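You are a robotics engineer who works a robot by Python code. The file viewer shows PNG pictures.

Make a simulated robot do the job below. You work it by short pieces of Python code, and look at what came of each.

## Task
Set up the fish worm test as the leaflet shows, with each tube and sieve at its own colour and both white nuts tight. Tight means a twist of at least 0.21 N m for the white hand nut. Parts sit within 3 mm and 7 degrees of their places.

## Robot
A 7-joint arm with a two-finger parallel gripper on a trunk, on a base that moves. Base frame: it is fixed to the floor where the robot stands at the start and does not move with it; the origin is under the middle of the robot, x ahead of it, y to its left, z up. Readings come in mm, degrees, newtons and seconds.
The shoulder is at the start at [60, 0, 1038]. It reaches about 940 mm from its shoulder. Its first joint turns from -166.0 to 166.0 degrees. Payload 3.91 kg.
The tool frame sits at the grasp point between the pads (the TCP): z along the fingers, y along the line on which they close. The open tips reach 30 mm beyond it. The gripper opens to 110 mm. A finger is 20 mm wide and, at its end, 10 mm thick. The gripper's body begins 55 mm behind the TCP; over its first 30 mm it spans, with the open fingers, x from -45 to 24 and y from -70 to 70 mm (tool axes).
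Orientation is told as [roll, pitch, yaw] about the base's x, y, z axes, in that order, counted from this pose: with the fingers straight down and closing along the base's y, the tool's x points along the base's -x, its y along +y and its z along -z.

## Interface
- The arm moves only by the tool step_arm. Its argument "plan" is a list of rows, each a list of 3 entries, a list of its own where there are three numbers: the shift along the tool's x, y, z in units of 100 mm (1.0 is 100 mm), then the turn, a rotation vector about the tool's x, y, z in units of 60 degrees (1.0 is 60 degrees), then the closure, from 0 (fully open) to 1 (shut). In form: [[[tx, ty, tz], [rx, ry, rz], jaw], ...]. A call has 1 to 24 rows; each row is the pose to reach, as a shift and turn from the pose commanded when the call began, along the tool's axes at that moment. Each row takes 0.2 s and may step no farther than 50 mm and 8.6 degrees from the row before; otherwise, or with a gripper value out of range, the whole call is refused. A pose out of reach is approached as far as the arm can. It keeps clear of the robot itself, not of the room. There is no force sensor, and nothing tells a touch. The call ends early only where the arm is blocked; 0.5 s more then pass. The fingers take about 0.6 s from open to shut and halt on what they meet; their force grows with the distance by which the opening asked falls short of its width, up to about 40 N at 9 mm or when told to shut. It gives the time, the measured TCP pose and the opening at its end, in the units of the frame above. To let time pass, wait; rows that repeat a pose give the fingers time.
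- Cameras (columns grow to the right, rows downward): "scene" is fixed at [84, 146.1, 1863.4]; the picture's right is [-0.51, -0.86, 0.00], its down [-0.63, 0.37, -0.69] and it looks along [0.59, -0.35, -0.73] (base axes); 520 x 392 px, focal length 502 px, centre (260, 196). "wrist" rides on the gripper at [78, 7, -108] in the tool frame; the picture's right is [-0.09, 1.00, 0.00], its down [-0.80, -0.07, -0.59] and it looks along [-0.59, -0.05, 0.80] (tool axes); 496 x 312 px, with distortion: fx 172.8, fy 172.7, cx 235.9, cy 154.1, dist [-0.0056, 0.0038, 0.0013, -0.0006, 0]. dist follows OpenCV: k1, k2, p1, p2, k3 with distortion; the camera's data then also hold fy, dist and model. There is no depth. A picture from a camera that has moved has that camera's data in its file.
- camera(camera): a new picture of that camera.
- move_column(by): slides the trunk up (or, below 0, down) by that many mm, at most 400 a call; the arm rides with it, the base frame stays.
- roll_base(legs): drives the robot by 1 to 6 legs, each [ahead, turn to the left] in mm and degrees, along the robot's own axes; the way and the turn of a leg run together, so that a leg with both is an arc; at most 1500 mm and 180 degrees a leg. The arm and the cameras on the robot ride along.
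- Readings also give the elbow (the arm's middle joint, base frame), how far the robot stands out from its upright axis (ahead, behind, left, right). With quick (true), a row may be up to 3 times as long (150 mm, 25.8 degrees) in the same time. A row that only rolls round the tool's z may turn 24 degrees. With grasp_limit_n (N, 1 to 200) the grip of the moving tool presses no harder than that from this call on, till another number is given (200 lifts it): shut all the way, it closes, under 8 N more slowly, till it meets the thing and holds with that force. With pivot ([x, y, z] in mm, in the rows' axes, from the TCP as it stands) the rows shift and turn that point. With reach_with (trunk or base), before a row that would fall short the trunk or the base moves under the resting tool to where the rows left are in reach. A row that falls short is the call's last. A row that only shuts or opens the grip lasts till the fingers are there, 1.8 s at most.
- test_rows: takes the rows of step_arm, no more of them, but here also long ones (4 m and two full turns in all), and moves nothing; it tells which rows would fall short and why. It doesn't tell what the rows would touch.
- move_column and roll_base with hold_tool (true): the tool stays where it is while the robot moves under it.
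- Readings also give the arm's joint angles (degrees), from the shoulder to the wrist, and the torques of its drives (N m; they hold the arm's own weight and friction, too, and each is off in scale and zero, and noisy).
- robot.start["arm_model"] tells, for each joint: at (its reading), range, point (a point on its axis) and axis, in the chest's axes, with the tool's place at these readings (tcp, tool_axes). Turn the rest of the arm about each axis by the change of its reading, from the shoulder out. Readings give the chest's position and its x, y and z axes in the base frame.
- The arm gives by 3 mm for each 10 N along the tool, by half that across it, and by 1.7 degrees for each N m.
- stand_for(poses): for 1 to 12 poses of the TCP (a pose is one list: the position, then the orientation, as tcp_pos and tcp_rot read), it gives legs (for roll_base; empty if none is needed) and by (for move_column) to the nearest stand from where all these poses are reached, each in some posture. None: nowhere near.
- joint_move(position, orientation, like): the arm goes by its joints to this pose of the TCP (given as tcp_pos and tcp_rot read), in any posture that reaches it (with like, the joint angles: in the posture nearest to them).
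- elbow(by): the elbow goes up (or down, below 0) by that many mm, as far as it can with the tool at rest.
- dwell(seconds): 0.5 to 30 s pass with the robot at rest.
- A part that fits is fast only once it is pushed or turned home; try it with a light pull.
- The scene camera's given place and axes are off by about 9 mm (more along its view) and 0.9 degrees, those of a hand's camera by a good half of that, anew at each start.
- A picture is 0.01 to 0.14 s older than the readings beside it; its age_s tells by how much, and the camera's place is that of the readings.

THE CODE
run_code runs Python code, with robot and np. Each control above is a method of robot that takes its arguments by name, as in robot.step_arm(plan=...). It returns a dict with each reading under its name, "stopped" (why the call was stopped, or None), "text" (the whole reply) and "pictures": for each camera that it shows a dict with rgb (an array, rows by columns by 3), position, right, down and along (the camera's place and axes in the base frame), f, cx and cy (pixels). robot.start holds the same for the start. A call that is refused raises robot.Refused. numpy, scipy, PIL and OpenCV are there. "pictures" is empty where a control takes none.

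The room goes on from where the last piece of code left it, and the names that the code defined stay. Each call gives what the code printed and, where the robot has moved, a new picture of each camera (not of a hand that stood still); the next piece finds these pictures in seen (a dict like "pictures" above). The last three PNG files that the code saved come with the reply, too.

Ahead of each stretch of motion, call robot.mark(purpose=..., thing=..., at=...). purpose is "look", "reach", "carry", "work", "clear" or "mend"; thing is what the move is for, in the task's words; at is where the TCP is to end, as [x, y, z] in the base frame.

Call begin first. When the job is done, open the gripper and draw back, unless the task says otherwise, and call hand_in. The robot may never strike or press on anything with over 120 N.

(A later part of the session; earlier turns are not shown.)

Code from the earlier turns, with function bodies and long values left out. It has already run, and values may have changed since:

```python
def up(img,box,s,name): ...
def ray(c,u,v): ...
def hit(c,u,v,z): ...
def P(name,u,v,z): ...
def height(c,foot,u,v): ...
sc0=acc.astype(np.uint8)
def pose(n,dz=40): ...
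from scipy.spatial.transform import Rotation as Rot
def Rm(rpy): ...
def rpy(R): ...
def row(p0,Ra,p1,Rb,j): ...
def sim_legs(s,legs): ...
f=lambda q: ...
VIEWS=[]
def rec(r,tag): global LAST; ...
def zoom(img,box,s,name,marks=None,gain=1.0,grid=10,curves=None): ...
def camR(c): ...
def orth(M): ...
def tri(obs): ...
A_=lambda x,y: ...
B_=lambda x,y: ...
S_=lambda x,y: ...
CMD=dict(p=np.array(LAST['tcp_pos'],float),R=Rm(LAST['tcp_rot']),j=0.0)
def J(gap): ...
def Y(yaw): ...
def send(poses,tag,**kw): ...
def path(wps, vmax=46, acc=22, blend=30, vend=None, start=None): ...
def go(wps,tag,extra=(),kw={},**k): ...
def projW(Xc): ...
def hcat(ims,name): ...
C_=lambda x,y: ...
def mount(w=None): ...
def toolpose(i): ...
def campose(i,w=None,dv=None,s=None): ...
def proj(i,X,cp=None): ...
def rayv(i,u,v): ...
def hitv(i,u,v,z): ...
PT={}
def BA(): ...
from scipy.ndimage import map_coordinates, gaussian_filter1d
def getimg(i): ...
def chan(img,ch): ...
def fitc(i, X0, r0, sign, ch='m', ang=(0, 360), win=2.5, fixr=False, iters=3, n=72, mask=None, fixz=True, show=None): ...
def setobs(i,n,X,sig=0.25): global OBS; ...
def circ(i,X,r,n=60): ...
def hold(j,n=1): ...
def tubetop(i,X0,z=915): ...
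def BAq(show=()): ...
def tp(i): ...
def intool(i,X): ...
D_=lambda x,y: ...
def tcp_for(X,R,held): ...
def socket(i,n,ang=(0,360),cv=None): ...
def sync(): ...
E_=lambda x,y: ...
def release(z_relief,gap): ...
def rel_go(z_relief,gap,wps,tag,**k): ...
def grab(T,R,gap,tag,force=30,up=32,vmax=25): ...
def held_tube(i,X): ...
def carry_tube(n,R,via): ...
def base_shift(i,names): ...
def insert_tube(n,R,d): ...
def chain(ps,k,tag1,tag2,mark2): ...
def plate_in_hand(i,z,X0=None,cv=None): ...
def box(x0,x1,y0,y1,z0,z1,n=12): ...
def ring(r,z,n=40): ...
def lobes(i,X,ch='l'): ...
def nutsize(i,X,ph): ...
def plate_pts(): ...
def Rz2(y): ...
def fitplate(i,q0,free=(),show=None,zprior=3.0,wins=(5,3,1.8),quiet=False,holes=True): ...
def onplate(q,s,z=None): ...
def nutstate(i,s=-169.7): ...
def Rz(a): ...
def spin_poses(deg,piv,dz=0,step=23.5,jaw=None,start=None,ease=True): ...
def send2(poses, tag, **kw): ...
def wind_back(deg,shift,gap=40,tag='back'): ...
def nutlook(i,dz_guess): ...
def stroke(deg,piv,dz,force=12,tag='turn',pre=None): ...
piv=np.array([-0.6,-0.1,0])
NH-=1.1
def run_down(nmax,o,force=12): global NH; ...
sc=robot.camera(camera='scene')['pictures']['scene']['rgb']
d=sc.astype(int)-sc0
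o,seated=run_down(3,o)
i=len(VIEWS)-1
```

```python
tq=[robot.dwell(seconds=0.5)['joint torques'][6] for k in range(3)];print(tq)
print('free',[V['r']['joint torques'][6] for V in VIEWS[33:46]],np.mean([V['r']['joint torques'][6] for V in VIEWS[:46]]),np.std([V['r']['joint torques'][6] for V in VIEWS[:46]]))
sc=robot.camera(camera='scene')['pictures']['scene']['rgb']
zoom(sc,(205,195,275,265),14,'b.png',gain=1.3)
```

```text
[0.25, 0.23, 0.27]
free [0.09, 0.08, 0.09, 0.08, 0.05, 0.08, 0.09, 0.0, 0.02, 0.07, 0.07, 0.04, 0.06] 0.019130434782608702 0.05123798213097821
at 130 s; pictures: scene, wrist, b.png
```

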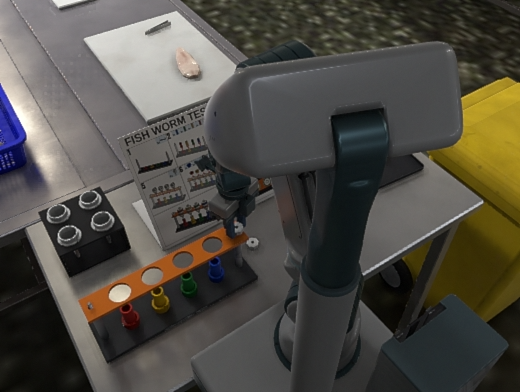

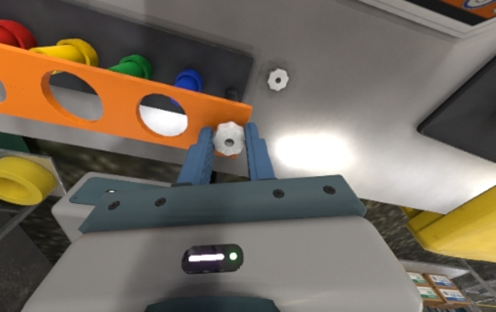

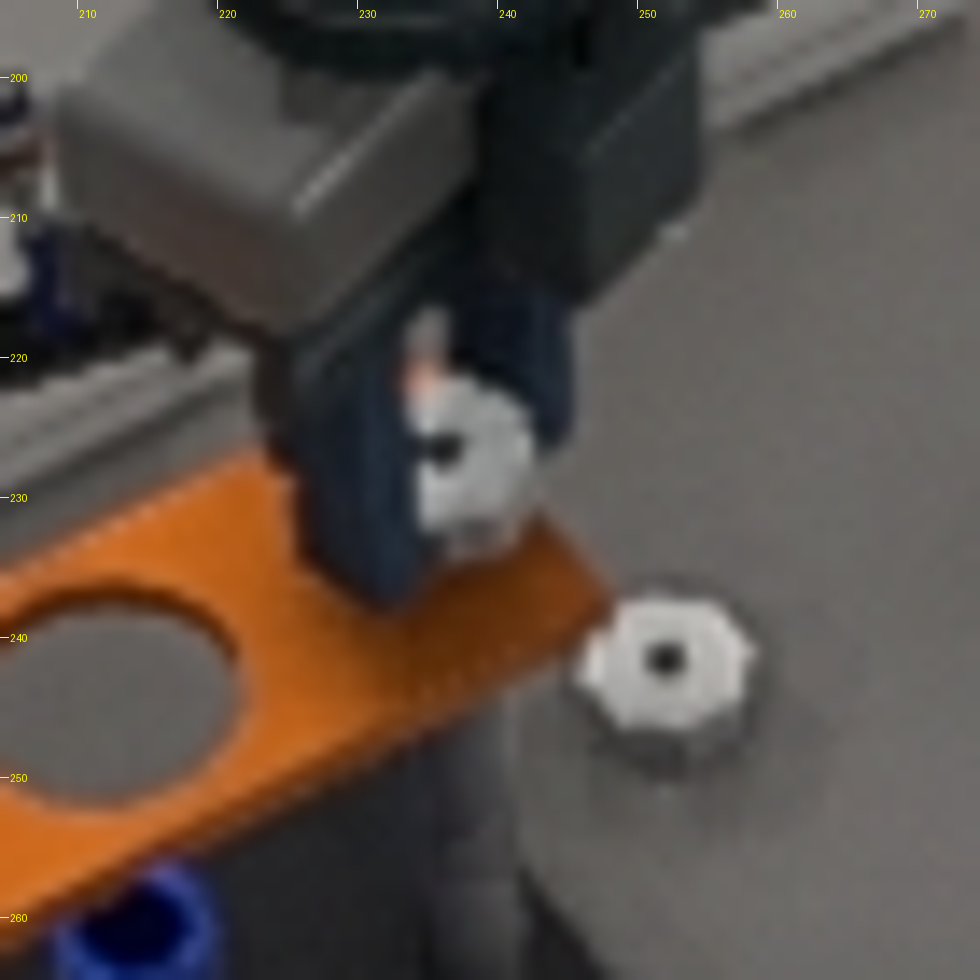

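```python
ps=[(CMD['p'],CMD['R'],1.0)]+spin_poses(20,np.zeros(3),step=5,ease=False)
r=send2(ps,'nip',grasp_limit_n=17)
o=nutlook(len(VIEWS)-1,16.2)
print([robot.dwell(seconds=0.5)['joint torques'][6] for k in range(1)])
a=zoom(VIEWS[46]['w']['rgb'],(195,105,265,170),10,None);b=zoom(VIEWS[47]['w']['rgb'],(195,105,265,170),10,None);hcat([a,b],'a.png')
```

```text
47 nip t 131.9 [706.4, -169.1, 1023.1] [0.4, -0.5, -177.8] gap 29.1 stop None
   err [ 1.07 -0.59  1.14] rot [-0.26  0.5   0.06] tq [-1.3, -11.7, -0.12, -4.91, 0.36, 0.33, 0.25] q7 165.5 [60.0, -350.0]
plate [698.34   0.95 986.34   2.36] TCP above plate 36.48 stud [-0.31 -1.32 36.48] hole [-1.57 -0.33 20.29] (4.3, 36, 0.08) lobes-yaw -17.1
[0.15]
at 132 s; pictures: scene, wrist, a.png
```

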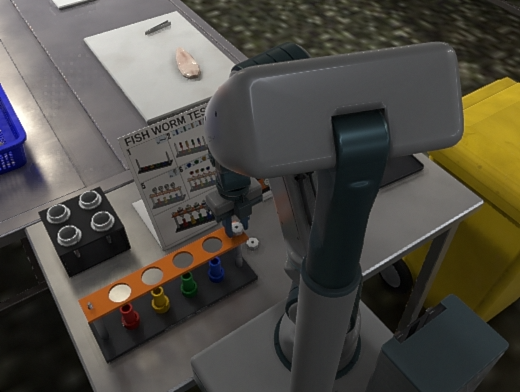

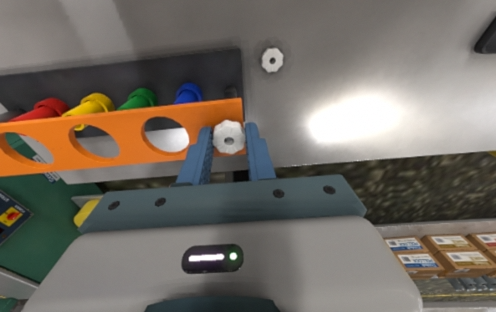

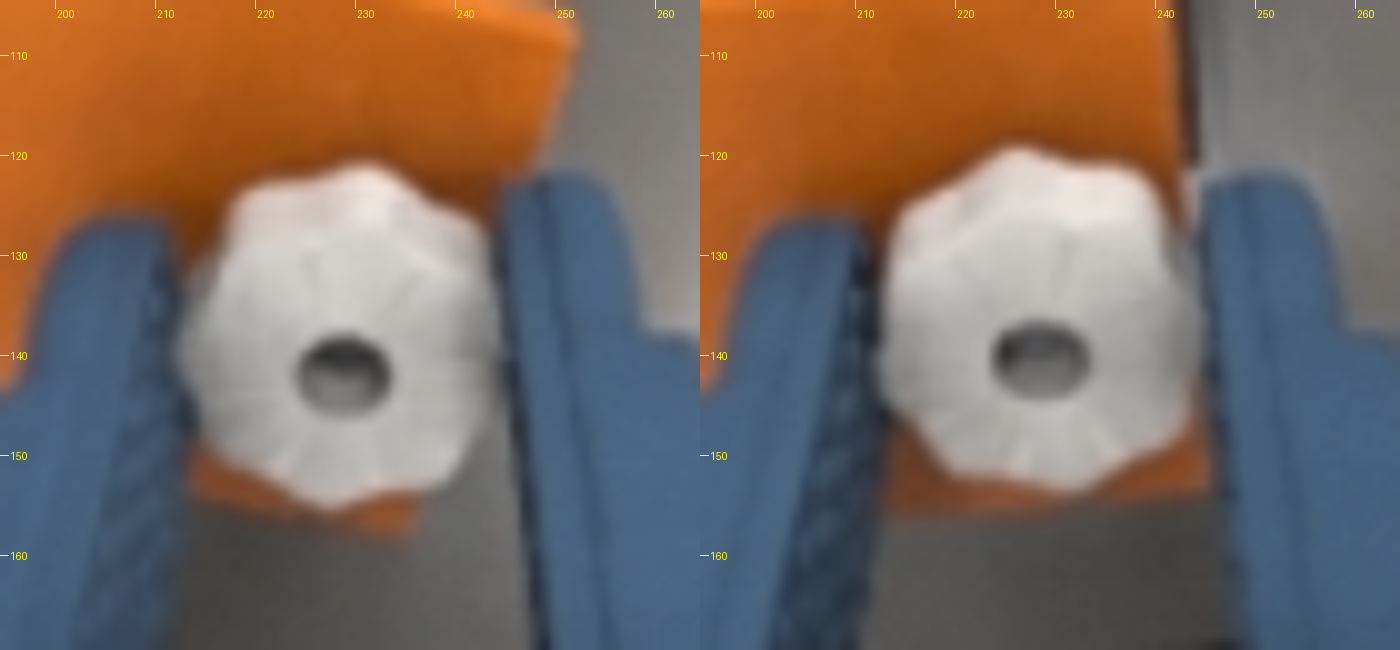

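```python
def farlobes(i,X,span=62):
    p_,Rt=tp(i);yaw=rpy(Rt)[2];I=chan(getimg(i),'w');cp=campose(i);rs=np.linspace(12.5,17.5,51);A=yaw+np.arange(-span,span+1,2.);out=[]
    for t in np.radians(A):
        uv=proj(i,np.array(X)-[0,0,.7]+np.outer(rs,[np.cos(t),np.sin(t),0]),cp)
        v=map_coordinates(I,[uv[:,1]-.5,uv[:,0]-.5],order=1);g=-np.gradient(gaussian_filter1d(v,3,mode='nearest'));out.append(rs[np.argmax(g)])
    a=np.radians(A-yaw);M=np.c_[np.ones_like(a),np.cos(a),np.sin(a),np.cos(8*a),np.sin(8*a)]
    c=np.linalg.lstsq(M,np.array(out),rcond=None)[0]
    ph=np.degrees(np.arctan2(c[4],c[3]))/8
    return round(ph%45-22.5,1),round(np.hypot(c[3],c[4]),2),round((ph+yaw)%45,1)
for k,nh in((39,20.6),(43,18.4),(45,17.3),(46,16.2),(47,16.2)):
    o=nutlook(k,nh);print('   ',k,farlobes(k,o[2],span=45))
```

```text
plate [699.01   2.17 987.4    2.32] TCP above plate 37.29 stud [-0.85 -1.35 37.28] hole [-0.73 -0.22 16.69] (4.14, 36, 0.08) lobes-yaw 6.2
    39 (np.float64(2.0), np.float64(0.31), np.float64(1.8))
plate [698.35   1.41 987.32   2.3 ] TCP above plate 35.94 stud [-0.39 -1.24 35.94] hole [-0.38 -0.21 17.54] (4.19, 36, 0.06) lobes-yaw 6.3
    43 (np.float64(2.3), np.float64(0.5), np.float64(2.2))
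plate [698.93   1.47 986.5    2.37] TCP above plate 36.17 stud [-0.28 -1.32 36.17] hole [-0.3  -0.34 18.87] (4.17, 36, 0.06) lobes-yaw 2.6
    45 (np.float64(-2.4), np.float64(0.52), np.float64(42.4))
plate [700.53   1.44 987.4    1.85] TCP above plate 35.84 stud [-1.46 -1.22 35.84] hole [-2.9  -0.21 19.64] (4.27, 36, 0.06) lobes-yaw 2.6
    46 (np.float64(8.3), np.float64(0.7), np.float64(8.1))
plate [698.34   0.95 986.34   2.36] TCP above plate 36.48 stud [-0.31 -1.32 36.48] hole [-1.57 -0.33 20.29] (4.3, 36, 0.08) lobes-yaw -17.1
    47 (np.float64(-16.5), np.float64(0.62), np.float64(8.1))
at 132 s; pictures: none, as the robot has not moved
```

```python
yawc=rpy(CMD['R'])[2]
deg=(75.8-yawc)%360;print(deg)
r=wind_back(deg,[0,0,0]);o=nutlook(len(VIEWS)-1,16.5);print(farlobes(len(VIEWS)-1,o[2],45))
h=np.array([o[0][0],o[0][1]+0.15,0]);p0=CMD['p']+CMD['R']@h*0.8
ps=[(p0,CMD['R'],CMD['j']),(p0,CMD['R'],1.0),(p0,CMD['R'],1.0)];ps+=spin_poses(8,np.zeros(3),step=4,ease=False,start=ps[-1])
r=send2(ps,'nip2',grasp_limit_n=17)
o=nutlook(len(VIEWS)-1,16.5);print(farlobes(len(VIEWS)-1,o[2],45))
```

```text
253.65878555842983
48 back t 135.7 [705.5, -167.6, 1021.4] [0.2, 0.4, 76.2] gap 40.3 stop None
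   err [ 0.17  0.91 -0.56] rot [-0.18  0.31  0.4 ] tq [-0.5, -13.5, 0.15, -5.3, -0.02, 0.04, 0.08] q7 -74.7 [320.0, -100.0]
plate [696.67   1.23 988.41   3.01] TCP above plate 33.63 stud [ 0.76 -0.58 33.63] hole [ 0.96 -1.17 17.13] (4.08, 36, 0.05) lobes-yaw -1.8
(np.float64(-1.2), np.float64(0.7), np.float64(7.4))
49 nip2 t 137.7 [706.9, -169.9, 1021.8] [0.1, 0.4, 68.5] gap 27.9 stop None
   err [ 0.97 -0.44 -0.16] rot [-0.17  0.26  0.7 ] tq [-0.63, -13.18, -0.72, -4.05, 0.12, 0.05, 0.51] q7 -67.8 [310.0, -110.0]
plate [701.73   1.21 985.53   1.91] TCP above plate 36.3 stud [-1.37  0.06 36.29] hole [-1.65 -0.46 19.79] (4.28, 36, 0.09) lobes-yaw 9.1
(np.float64(7.2), np.float64(0.78), np.float64(8.2))
at 138 s; pictures: scene, wrist
```

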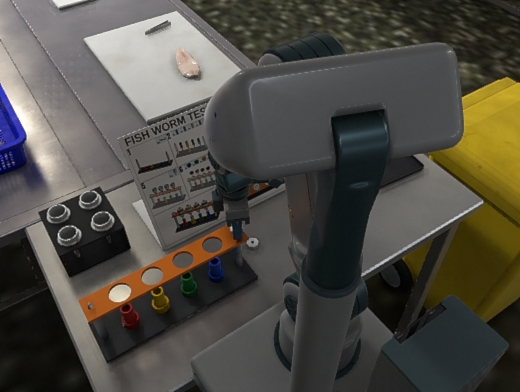

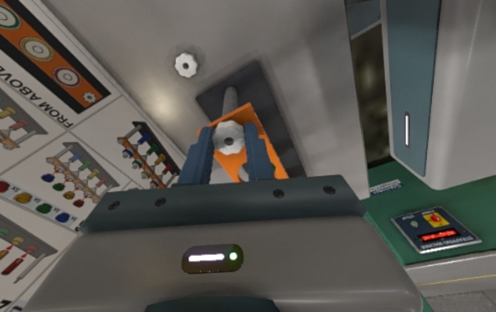

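```python
def Ry(a): return Rot.from_euler('y',a,degrees=True).as_matrix()
RT=Y(91.8)@Ry(-7);print(RT[:,2])
G=np.array([*PT['nut1'][:2],859])-25.3*RT[:,2]
robot.mark(purpose='clear',thing='white nut',at=[707,-170,1048])
st=(CMD['p'].copy(),CMD['R'],J(42))
ps=[st]+path([(CMD['p']+[0,0,30],),(G-170*RT[:,2],RT),(G-45*RT[:,2],RT)],start=st,blend=18,vmax=36,acc=16,vend=8)
print(len(ps));t=robot.test_rows(plan=[row(CMD['p'],CMD['R'],*q) for q in ps]);print(t['text'])
for q in ps: print(q[0],end=' ')
robot.mark(purpose='reach',thing='second white nut',at=G.tolist())
if 'every row' in t['text']: r=send(ps,'hover nut1')
i=len(VIEWS)-1
a=fitc(i,PT['nut1'],4.2,+1,win=3.5,ch='l',n=36,iters=4);print(a,PT['nut1'],farlobes(i,a[0]));X=a[0]
sc=robot.camera(camera='scene')['pictures']['scene']['rgb']
zoom(sc,(195,165,295,275),9,'b.png',gain=1.4)
```

```text
[-0.    0.12 -0.99]
12
every row is in reach
[ 705.93 -169.46 1021.96] [ 705.93 -169.46 1033.92] [ 708.63 -175.08 1051.39] [ 718.   -194.66 1052.22] [ 727.54 -214.6  1052.43] [ 737.09 -234.55 1052.63] [ 745.42 -251.47 1048.62] [ 746.66 -250.79 1020.01] [ 746.54 -246.69  986.63] [ 746.42 -242.87  955.48] [ 746.34 -240.5   936.19] [ 746.31 -239.59  928.78] 50 hover nut1 t 140.7 [747.6, -242.1, 927.5] [0.4, -7.1, 92.0] gap 41.8 stop None
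   err [ 1.29 -2.51 -1.28] rot [0.09 0.4  0.25] tq [-0.69, -22.74, 0.09, -3.2, 0.0, 0.01, 0.01] q [15.8, 28.3, -3.3, 134.3, 23.0, 21.4, -128.7] trunk [-582.0, 28.0]
(array([ 745.3 , -229.85,  864.77]), 4.04, 36, 0.09) [ 746.04 -231.03  864.77] (np.float64(0.9), np.float64(0.64), np.float64(25.4))
at 141 s; pictures: scene, wrist, b.png
```

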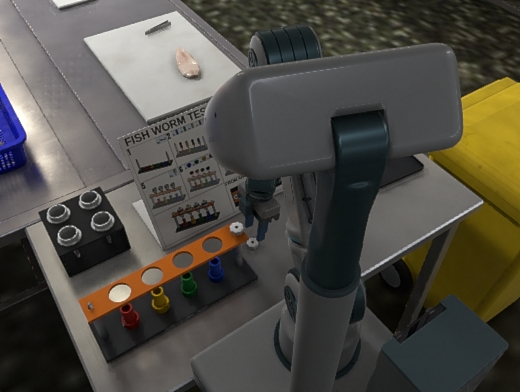

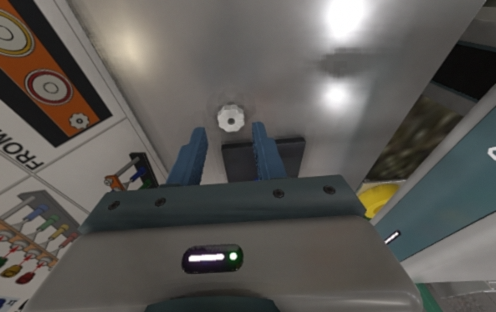

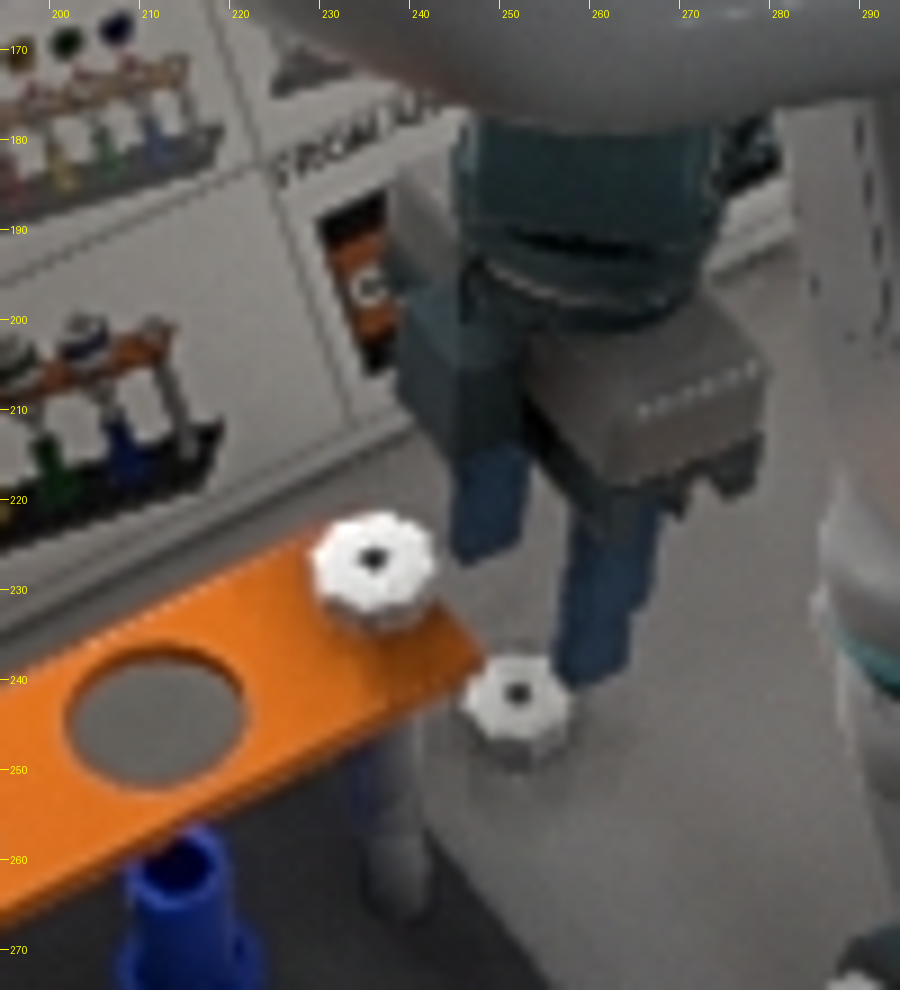

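```python
sync();RT=Y(92.3)@Ry(-7)
G=np.array([X[0],X[1]-0.3,859])-25.3*RT[:,2]
r=go([(G-22*RT[:,2],RT,J(41)),(G,RT,J(41))],'grasp nut1',extra=[(G,RT,J(41))]*2+[(G,RT,1.0)],kw=dict(grasp_limit_n=20),vmax=15,blend=8)
i=len(VIEWS)-1
a=fitc(i,X,4.2,+1,win=3,ch='l',n=36,iters=4);print(a,intool(i,a[0]),tp(i)[0],rpy(tp(i)[1]),farlobes(i,a[0],45))
zoom(VIEWS[i]['w']['rgb'],(180,90,280,170),10,'a.png',gain=1.0,curves=[circ(i,a[0],4.2),circ(i,a[0],15.5),circ(i,[a[0][0],a[0][1],850.5],15.5)])
```

```text
51 grasp nut1 t 142.8 [746.0, -232.5, 882.5] [0.0, -6.7, 92.0] gap 27.0 stop None
   err [ 0.57  0.73 -1.61] rot [-0.3  -0.01 -0.3 ] tq [-0.5, -23.6, 0.31, -2.48, -0.02, -0.02, -0.02] q [18.8, 35.5, 1.8, 134.5, 25.4, 13.0, -130.5] trunk [-582.0, 28.0]
(array([ 746.08, -230.62,  864.77]), 4.05, 36, 0.05) [ 0.51 -0.33 18.15] [ 745.81 -232.25  882.85] [ 0.02 -6.72 91.99] (np.float64(-2.1), np.float64(0.46), np.float64(22.4))
at 143 s; pictures: scene, wrist, a.png
```

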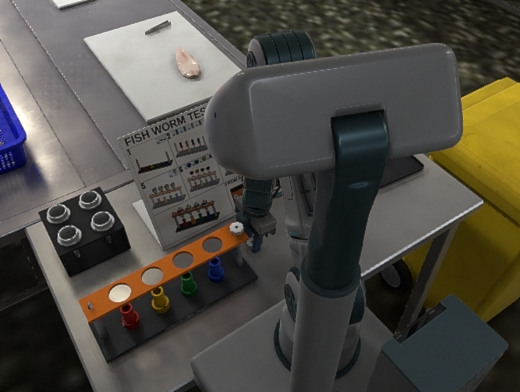

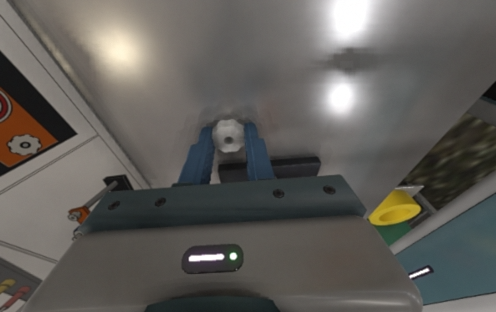

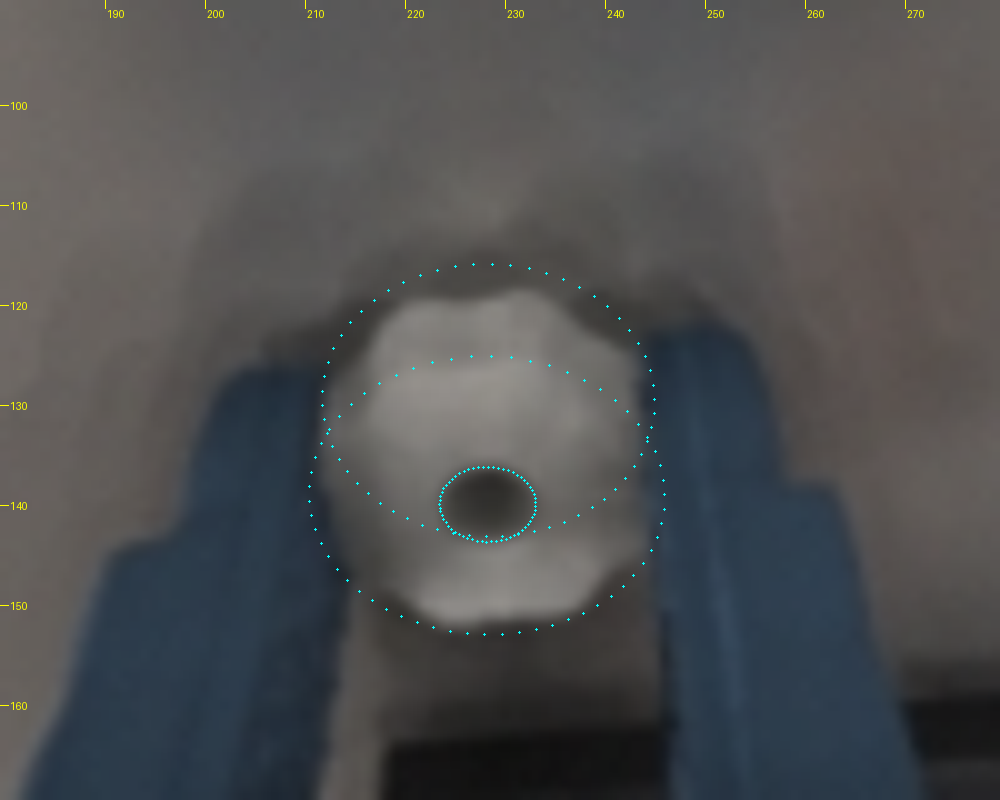

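```python
HN=np.array([2.1,-0.33,33.0])
sync();p_=CMD['p'].copy();zt_=CMD['R'][:,2].copy()
TL=lambda y:Y(y)@Ry(-6.9)
R=TL(200);T=tcp_for(np.array([693.2,169.8,1000.5])+[0,0,40],R,HN)
robot.mark(purpose='carry',thing='second white nut',at=[float(T[0]),float(T[1]),1027])
ps=path([(p_-185*zt_,TL(92)),([735,-120,1085],TL(125)),([715,90,1085],TL(180)),(T,R)],blend=35,vend=8)
print(len(ps));t=robot.test_rows(plan=[row(CMD['p'],CMD['R'],*q) for q in ps]);print(t['text'])
if 'every row' in t['text']: r=send2(ps,'hover studL')
i=len(VIEWS)-1
cv=[];q=fitplate(i,[699.5,1,986.8,2.25],show=cv,wins=(6,3,1.8));st=onplate(q,169.7);print(st)
zoom(VIEWS[i]['w']['rgb'],(170,70,330,180),8,'a.png',curves=cv+[circ(i,st,4.5,20),circ(i,st+[0,0,13],3.2,20)])
```

```text
20
every row is in reach
52 hover studL t 147.3 [692.9, 171.4, 1075.0] [-0.1, -6.7, -159.7] gap 26.9 stop None
   err [-2.18  1.27  1.49] rot [ 0.16 -0.15  0.29] tq [-0.53, -24.12, 1.39, -6.6, 0.04, -0.02, 0.05] q7 -144.7 [360.0, -80.0]
52 plate [697.61   0.56 985.98   2.24] sd [0.06 0.08 0.12 0.02] ex [0. 0. 0.] n 316 med 0.24
[690.99 170.13 985.98]
at 147 s; pictures: scene, wrist, a.png
```

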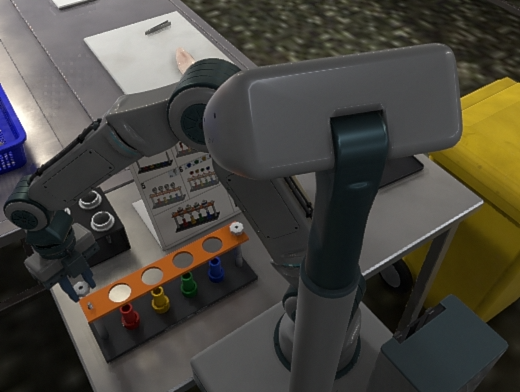

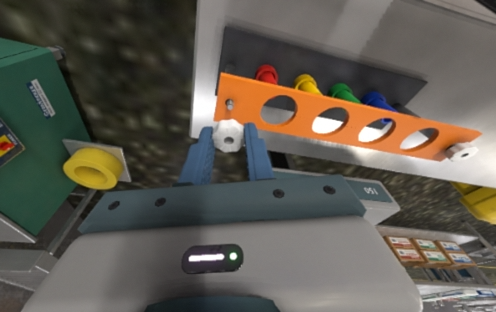

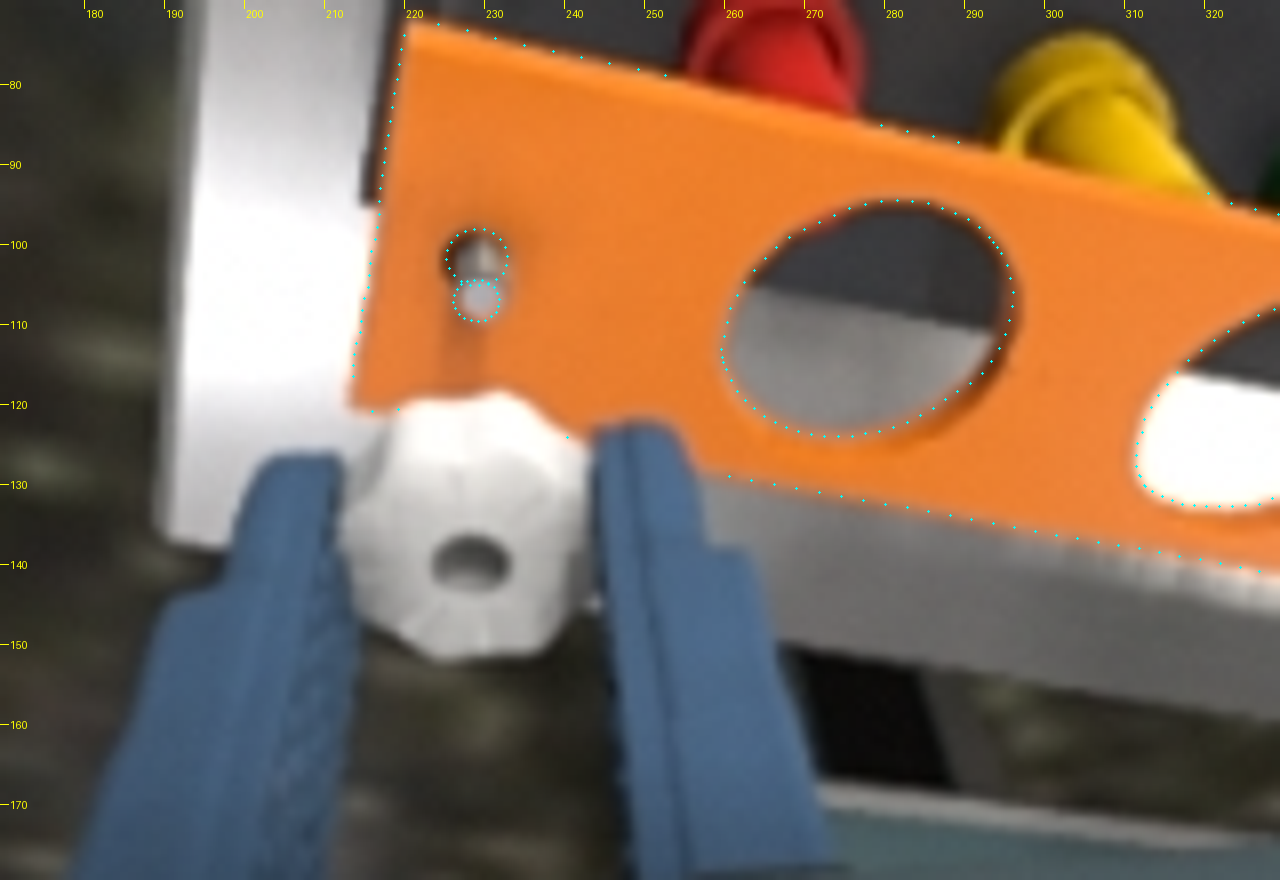

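```python
stw=hitv(52,229.9,107.4,q[2]+13);SOFF=stw[:2]-onplate(q,169.7)[:2];print(stw,SOFF);SS=169.7
nR=onplate(q,-169.7)
zoom(VIEWS[52]['w']['rgb'],(430,120,496,175),16,'b.png',curves=[circ(52,nR+[0,0,z],15.2,40) for z in(0,14.5)])
sync();T=tcp_for([stw[0],stw[1],stw[2]+4],R,HN)
r=go([(T+[0,0,12],R),(T,R)],'near studL',vmax=12,acc=7,vend=2.5,blend=6)
i=len(VIEWS)-1
cv=[];q=fitplate(i,q,show=cv)
st=onplate(q,SS)+[*SOFF,0];p_,Rt=tp(i);print(st,'nut',p_+Rt@HN,rpy(Rt))
zoom(VIEWS[i]['w']['rgb'],(170,70,330,180),8,'a.png',curves=cv)
```

```text
[691.35 169.86 998.98] [ 0.36 -0.27]
53 near studL t 148.7 [693.6, 171.2, 1037.0] [-0.2, -6.6, -159.7] gap 26.9 stop None
   err [0.37 1.01 1.  ] rot [ 0.29 -0.21  0.28] tq [-1.01, -25.11, 1.67, -6.32, -0.01, 0.0, 0.07] q [-27.4, 27.0, 22.0, 110.1, -7.9, 50.6, -143.3] trunk [-582.0, 28.0]
53 plate [697.64   0.71 985.51   2.32] sd [0.07 0.08 0.1  0.03] ex [0. 0. 0.] n 253 med 0.29
[691.14 170.   985.51] nut [ 691.19  170.87 1003.9 ] [  -0.21   -6.6  -159.76]
at 149 s; pictures: scene, wrist, b.png, a.png
```

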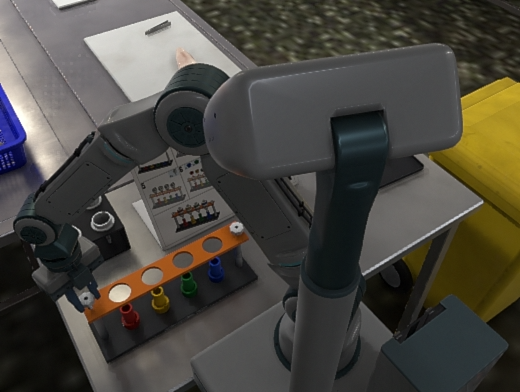

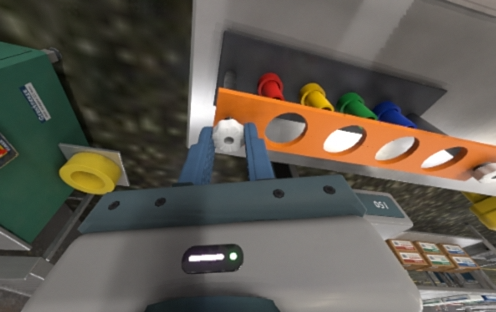

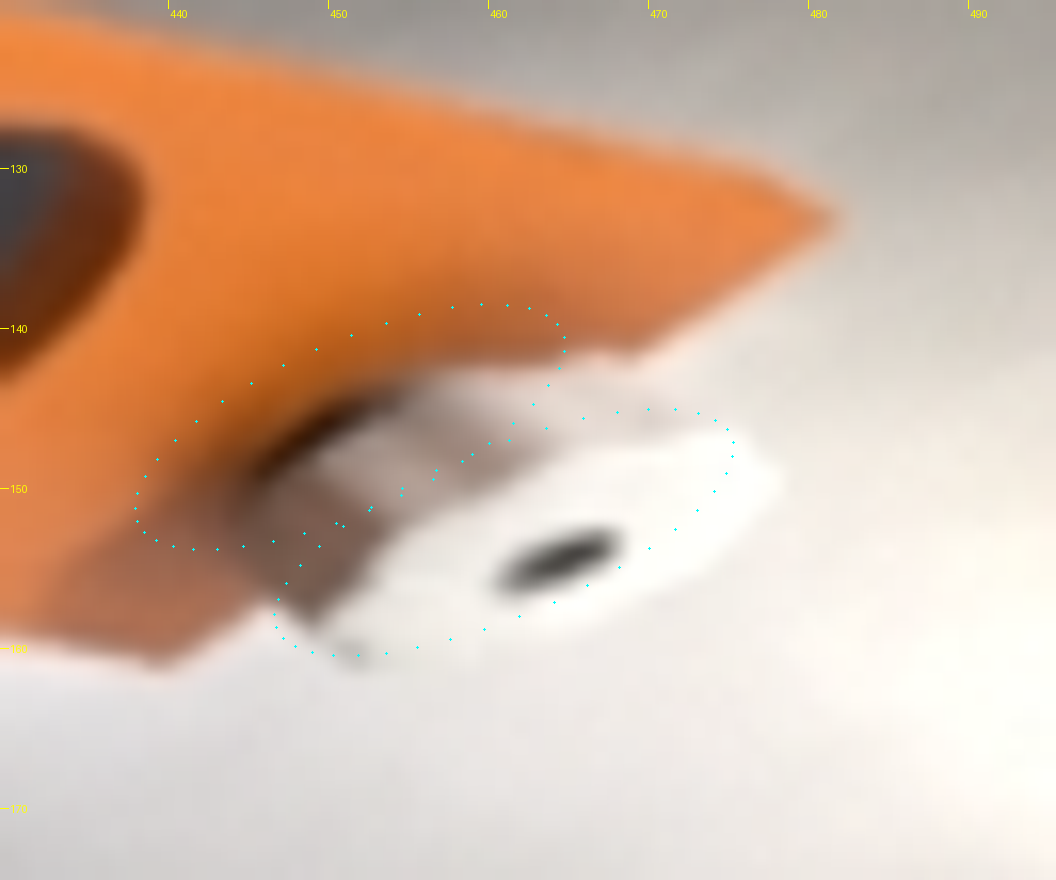

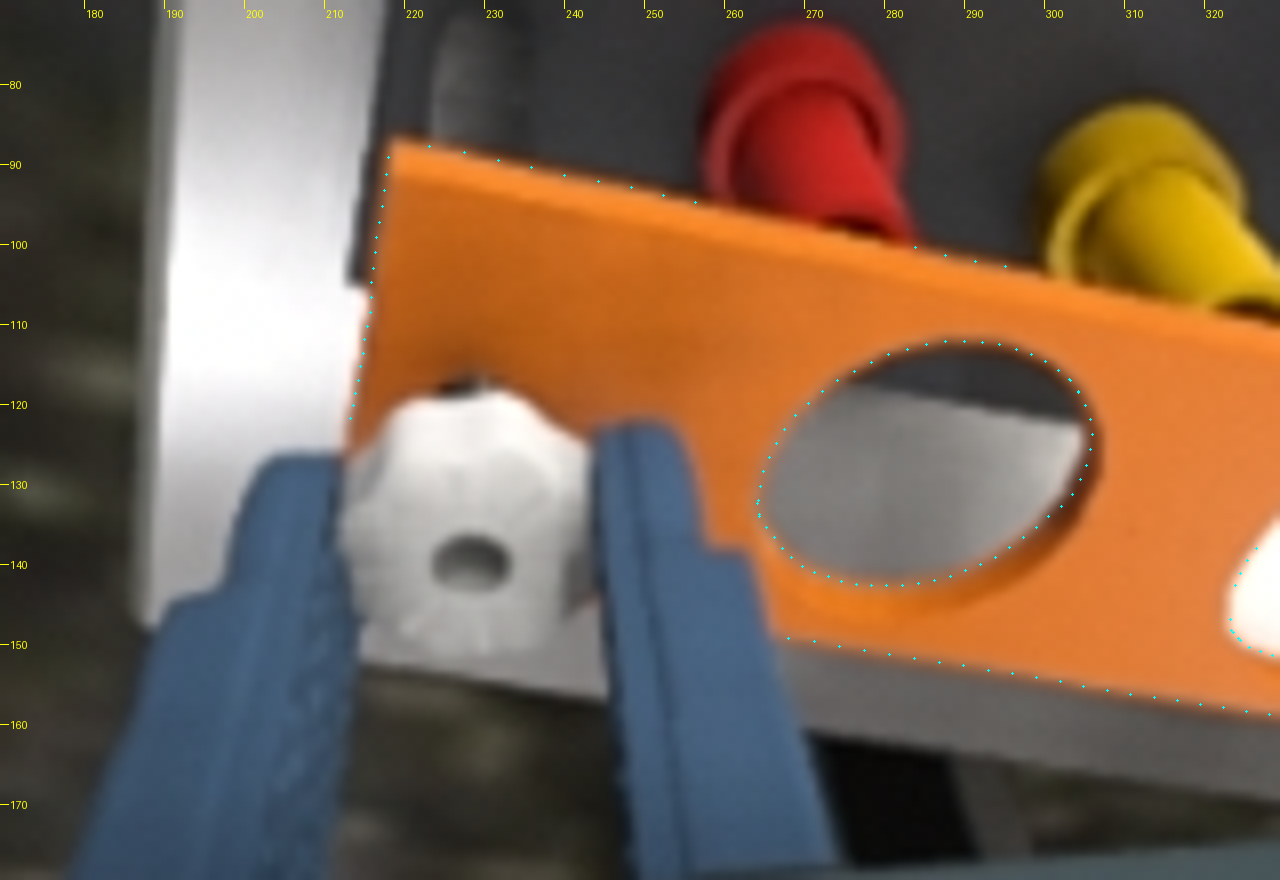

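```python
cv=[];q52=fitplate(52,[697.6,.5,986,2.25],show=cv)
def outline(i,q):
    P_,N,K=plate_pts();return proj(i,np.c_[P_@Rz2(q[3]).T+q[:2],np.full(len(P_),q[2])])-.5
nR=onplate(q52,-169.7)
a=zoom(VIEWS[52]['w']['rgb'],(395,115,496,175),14,'a.png',curves=[outline(52,q52)],marks=[proj(52,nR+[0,0,z])[0]-.5 for z in (0,15,20)])
sc=robot.camera(camera='scene')['pictures']['scene']['rgb']
scs=np.mean([robot.camera(camera='scene')['pictures']['scene']['rgb'] for k in range(5)],0).astype(np.uint8)
keep=sc0;sc0=scs
qs=fitplate('S',[700,0,986,2.25])
a=fitc('S',onplate(qs,-169.7)+[0,0,16],4.2,1,ch='l',n=30,win=3);sc0=keep
u=proj('S',a[0])[0];print(u)
zoom(scs,(215,210,265,255),20,'b.png',gain=1.2,curves=[outline('S',qs)],marks=[proj('S',onplate(qs,-169.7)+[0,0,z])[0]-.5 for z in (0,15,20)])
```

```text
52 plate [697.61   0.56 985.98   2.24] sd [0.06 0.08 0.12 0.02] ex [0. 0. 0.] n 316 med 0.24
S plate [701.83   0.44 985.24   2.32] sd [0.43 0.12 0.6  0.04] ex [0. 0. 0.] n 413 med 0.24
[236.52 227.03]
at 149 s; pictures: a.png, b.png
```

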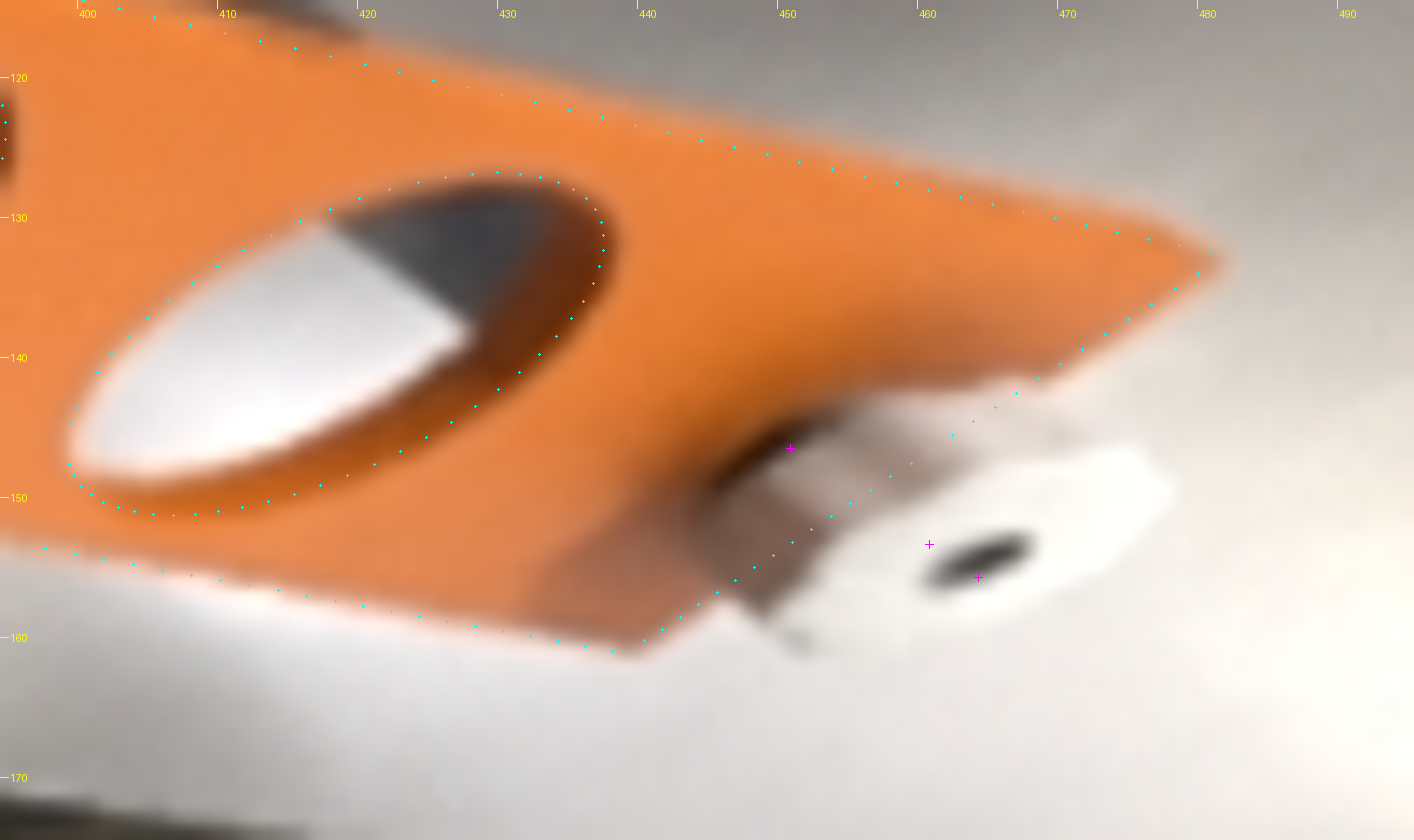

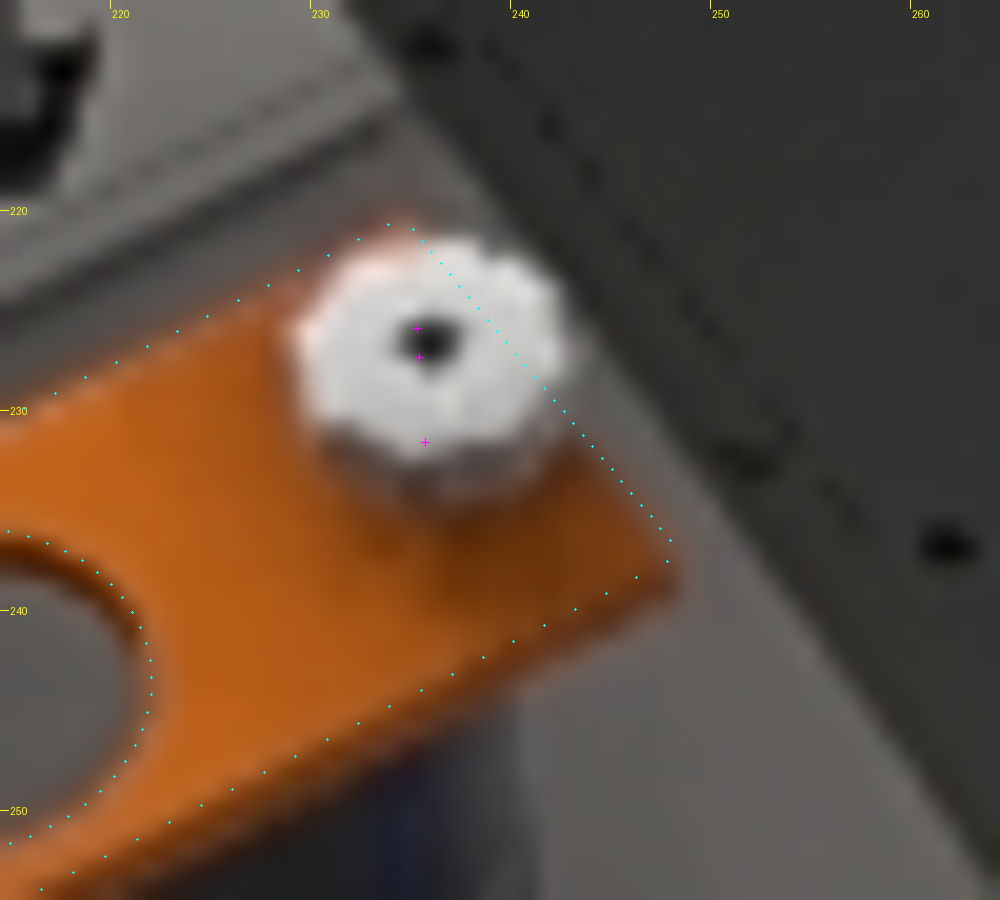

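```python
def ring_at(i,q,s,z,r): return circ(i,onplate(q,s)+[0,0,z],r,50)
a=zoom(VIEWS[53]['w']['rgb'],(255,100,315,160),12,None,curves=[ring_at(53,q,108,z,22.5) for z in (0,-5,-8)])
b=zoom(VIEWS[53]['w']['rgb'],(385,130,445,190),12,None,curves=[ring_at(53,q,-36,z,22.5) for z in (0,-5,-8)])
hcat([a,b],'a.png')
ims=[]
for k in (3,16):
    c=proj(k,PT['nut1'])[0].astype(int);x0=min(c[0]-28,496-50)
    ims.append(zoom(VIEWS[k]['w']['rgb'],(x0,c[1]-25,x0+50,c[1]+20),14,None,gain=1.2,curves=[circ(k,[*PT['nut1'][:2],z],15.2,40) for z in (850,)],marks=[proj(k,[*PT['nut1'][:2],z])[0]-.5 for z in (847,850,864.8)]))
hcat(ims,'b.png')
```

```text
at 149 s; pictures: a.png, b.png
```

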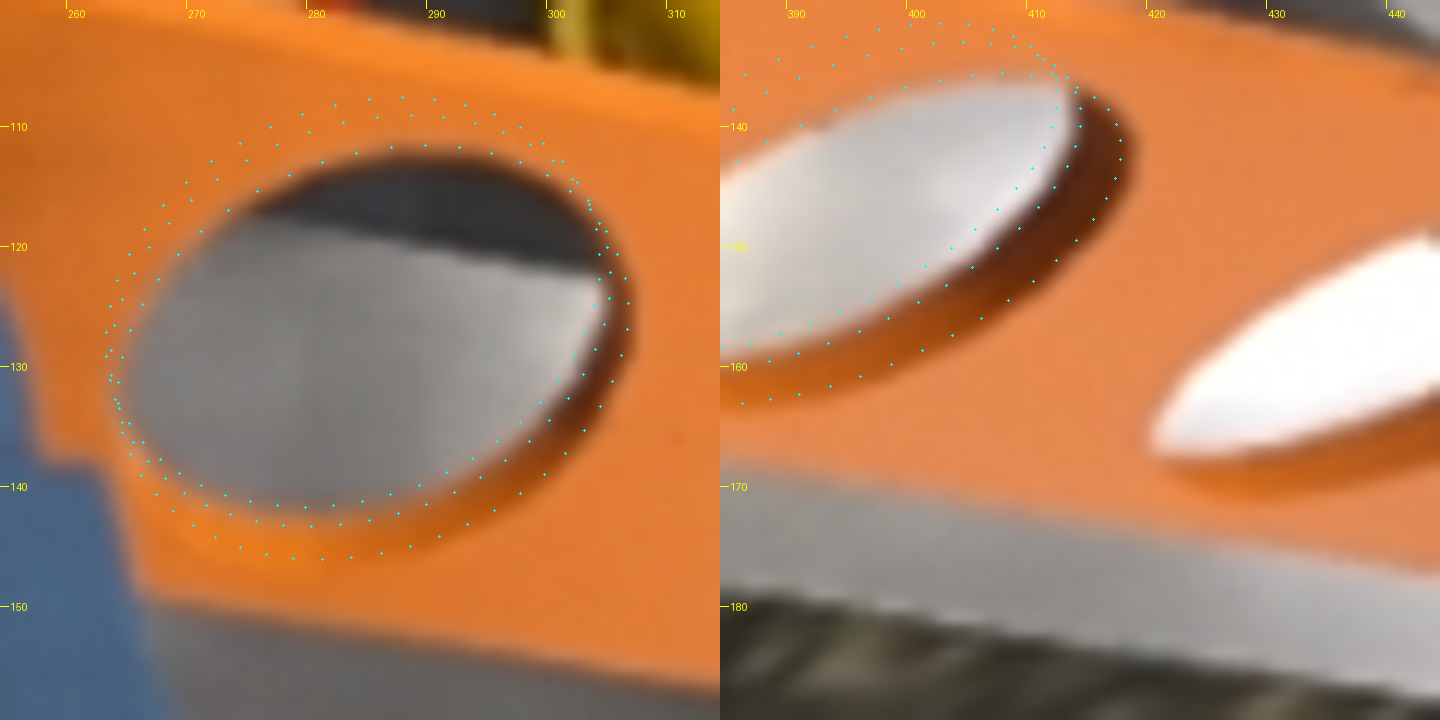

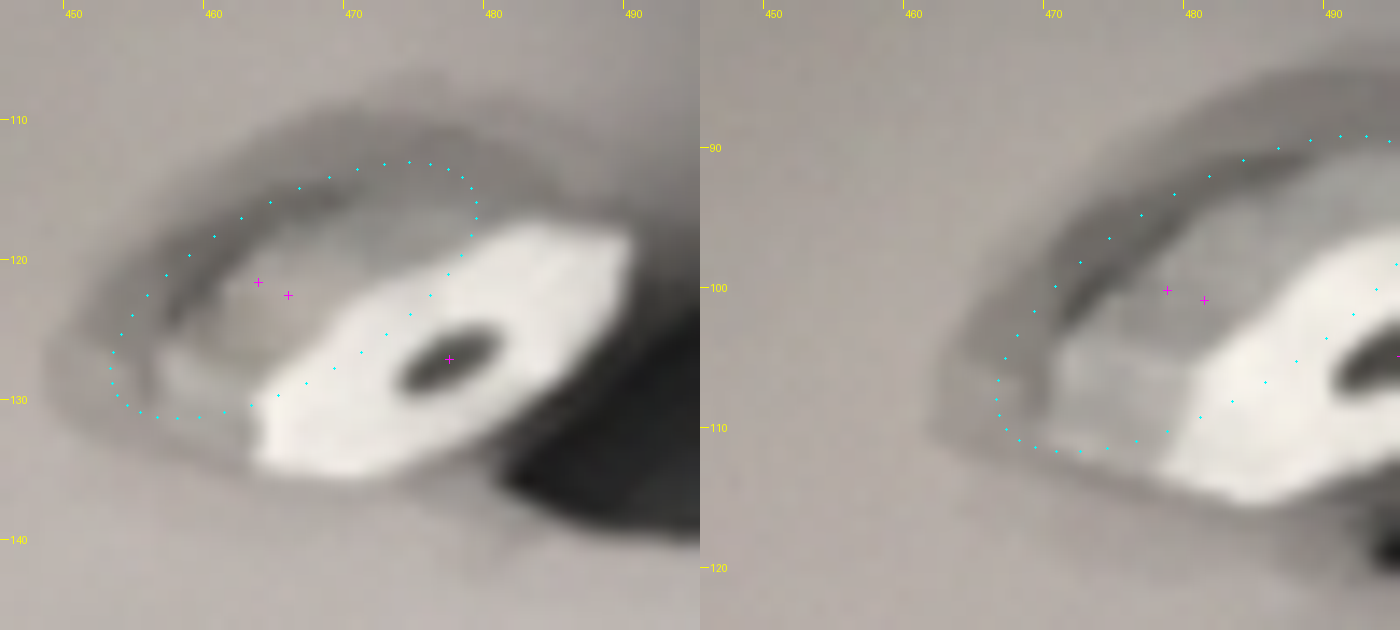

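```python
sync();R=CMD['R'].copy();T=CMD['p']+[0,-0.8,0]
r=send([(T+[0,0,-z],R,1) for z in (1.5,3.5,5.5,7.5,9.5,11.5,13)],'on studL')
i=len(VIEWS)-1
q=fitplate(i,q);st=onplate(q,SS)+[*SOFF,0];p_,Rt=tp(i);print(st,'nut',p_+Rt@HN,rpy(Rt),'top above plate',(p_+Rt@[.5,0,18.2])[2]-q[2])
zoom(VIEWS[i]['w']['rgb'],(170,70,330,180),8,'a.png')
```

```text
54 on studL t 150.3 [694.4, 170.5, 1027.1] [0.0, -6.7, -159.8] gap 26.9 stop None
   err [1.45 0.27 3.18] rot [-0.23  0.02 -0.01] tq [-0.77, -17.19, 0.78, -3.03, -0.21, 0.05, 0.07] q [-27.6, 28.1, 21.8, 110.3, -8.6, 49.5, -143.0] trunk [-582.0, 28.0]
54 plate [698.34   0.64 985.88   2.27] sd [0.07 0.08 0.09 0.03] ex [0. 0. 0.] n 228 med 0.29
[691.98 169.93 985.88] nut [692.11 169.86 994.14] [  -0.01   -6.73 -159.82] top above plate 23.15265162360663
at 150 s; pictures: scene, wrist, a.png
```

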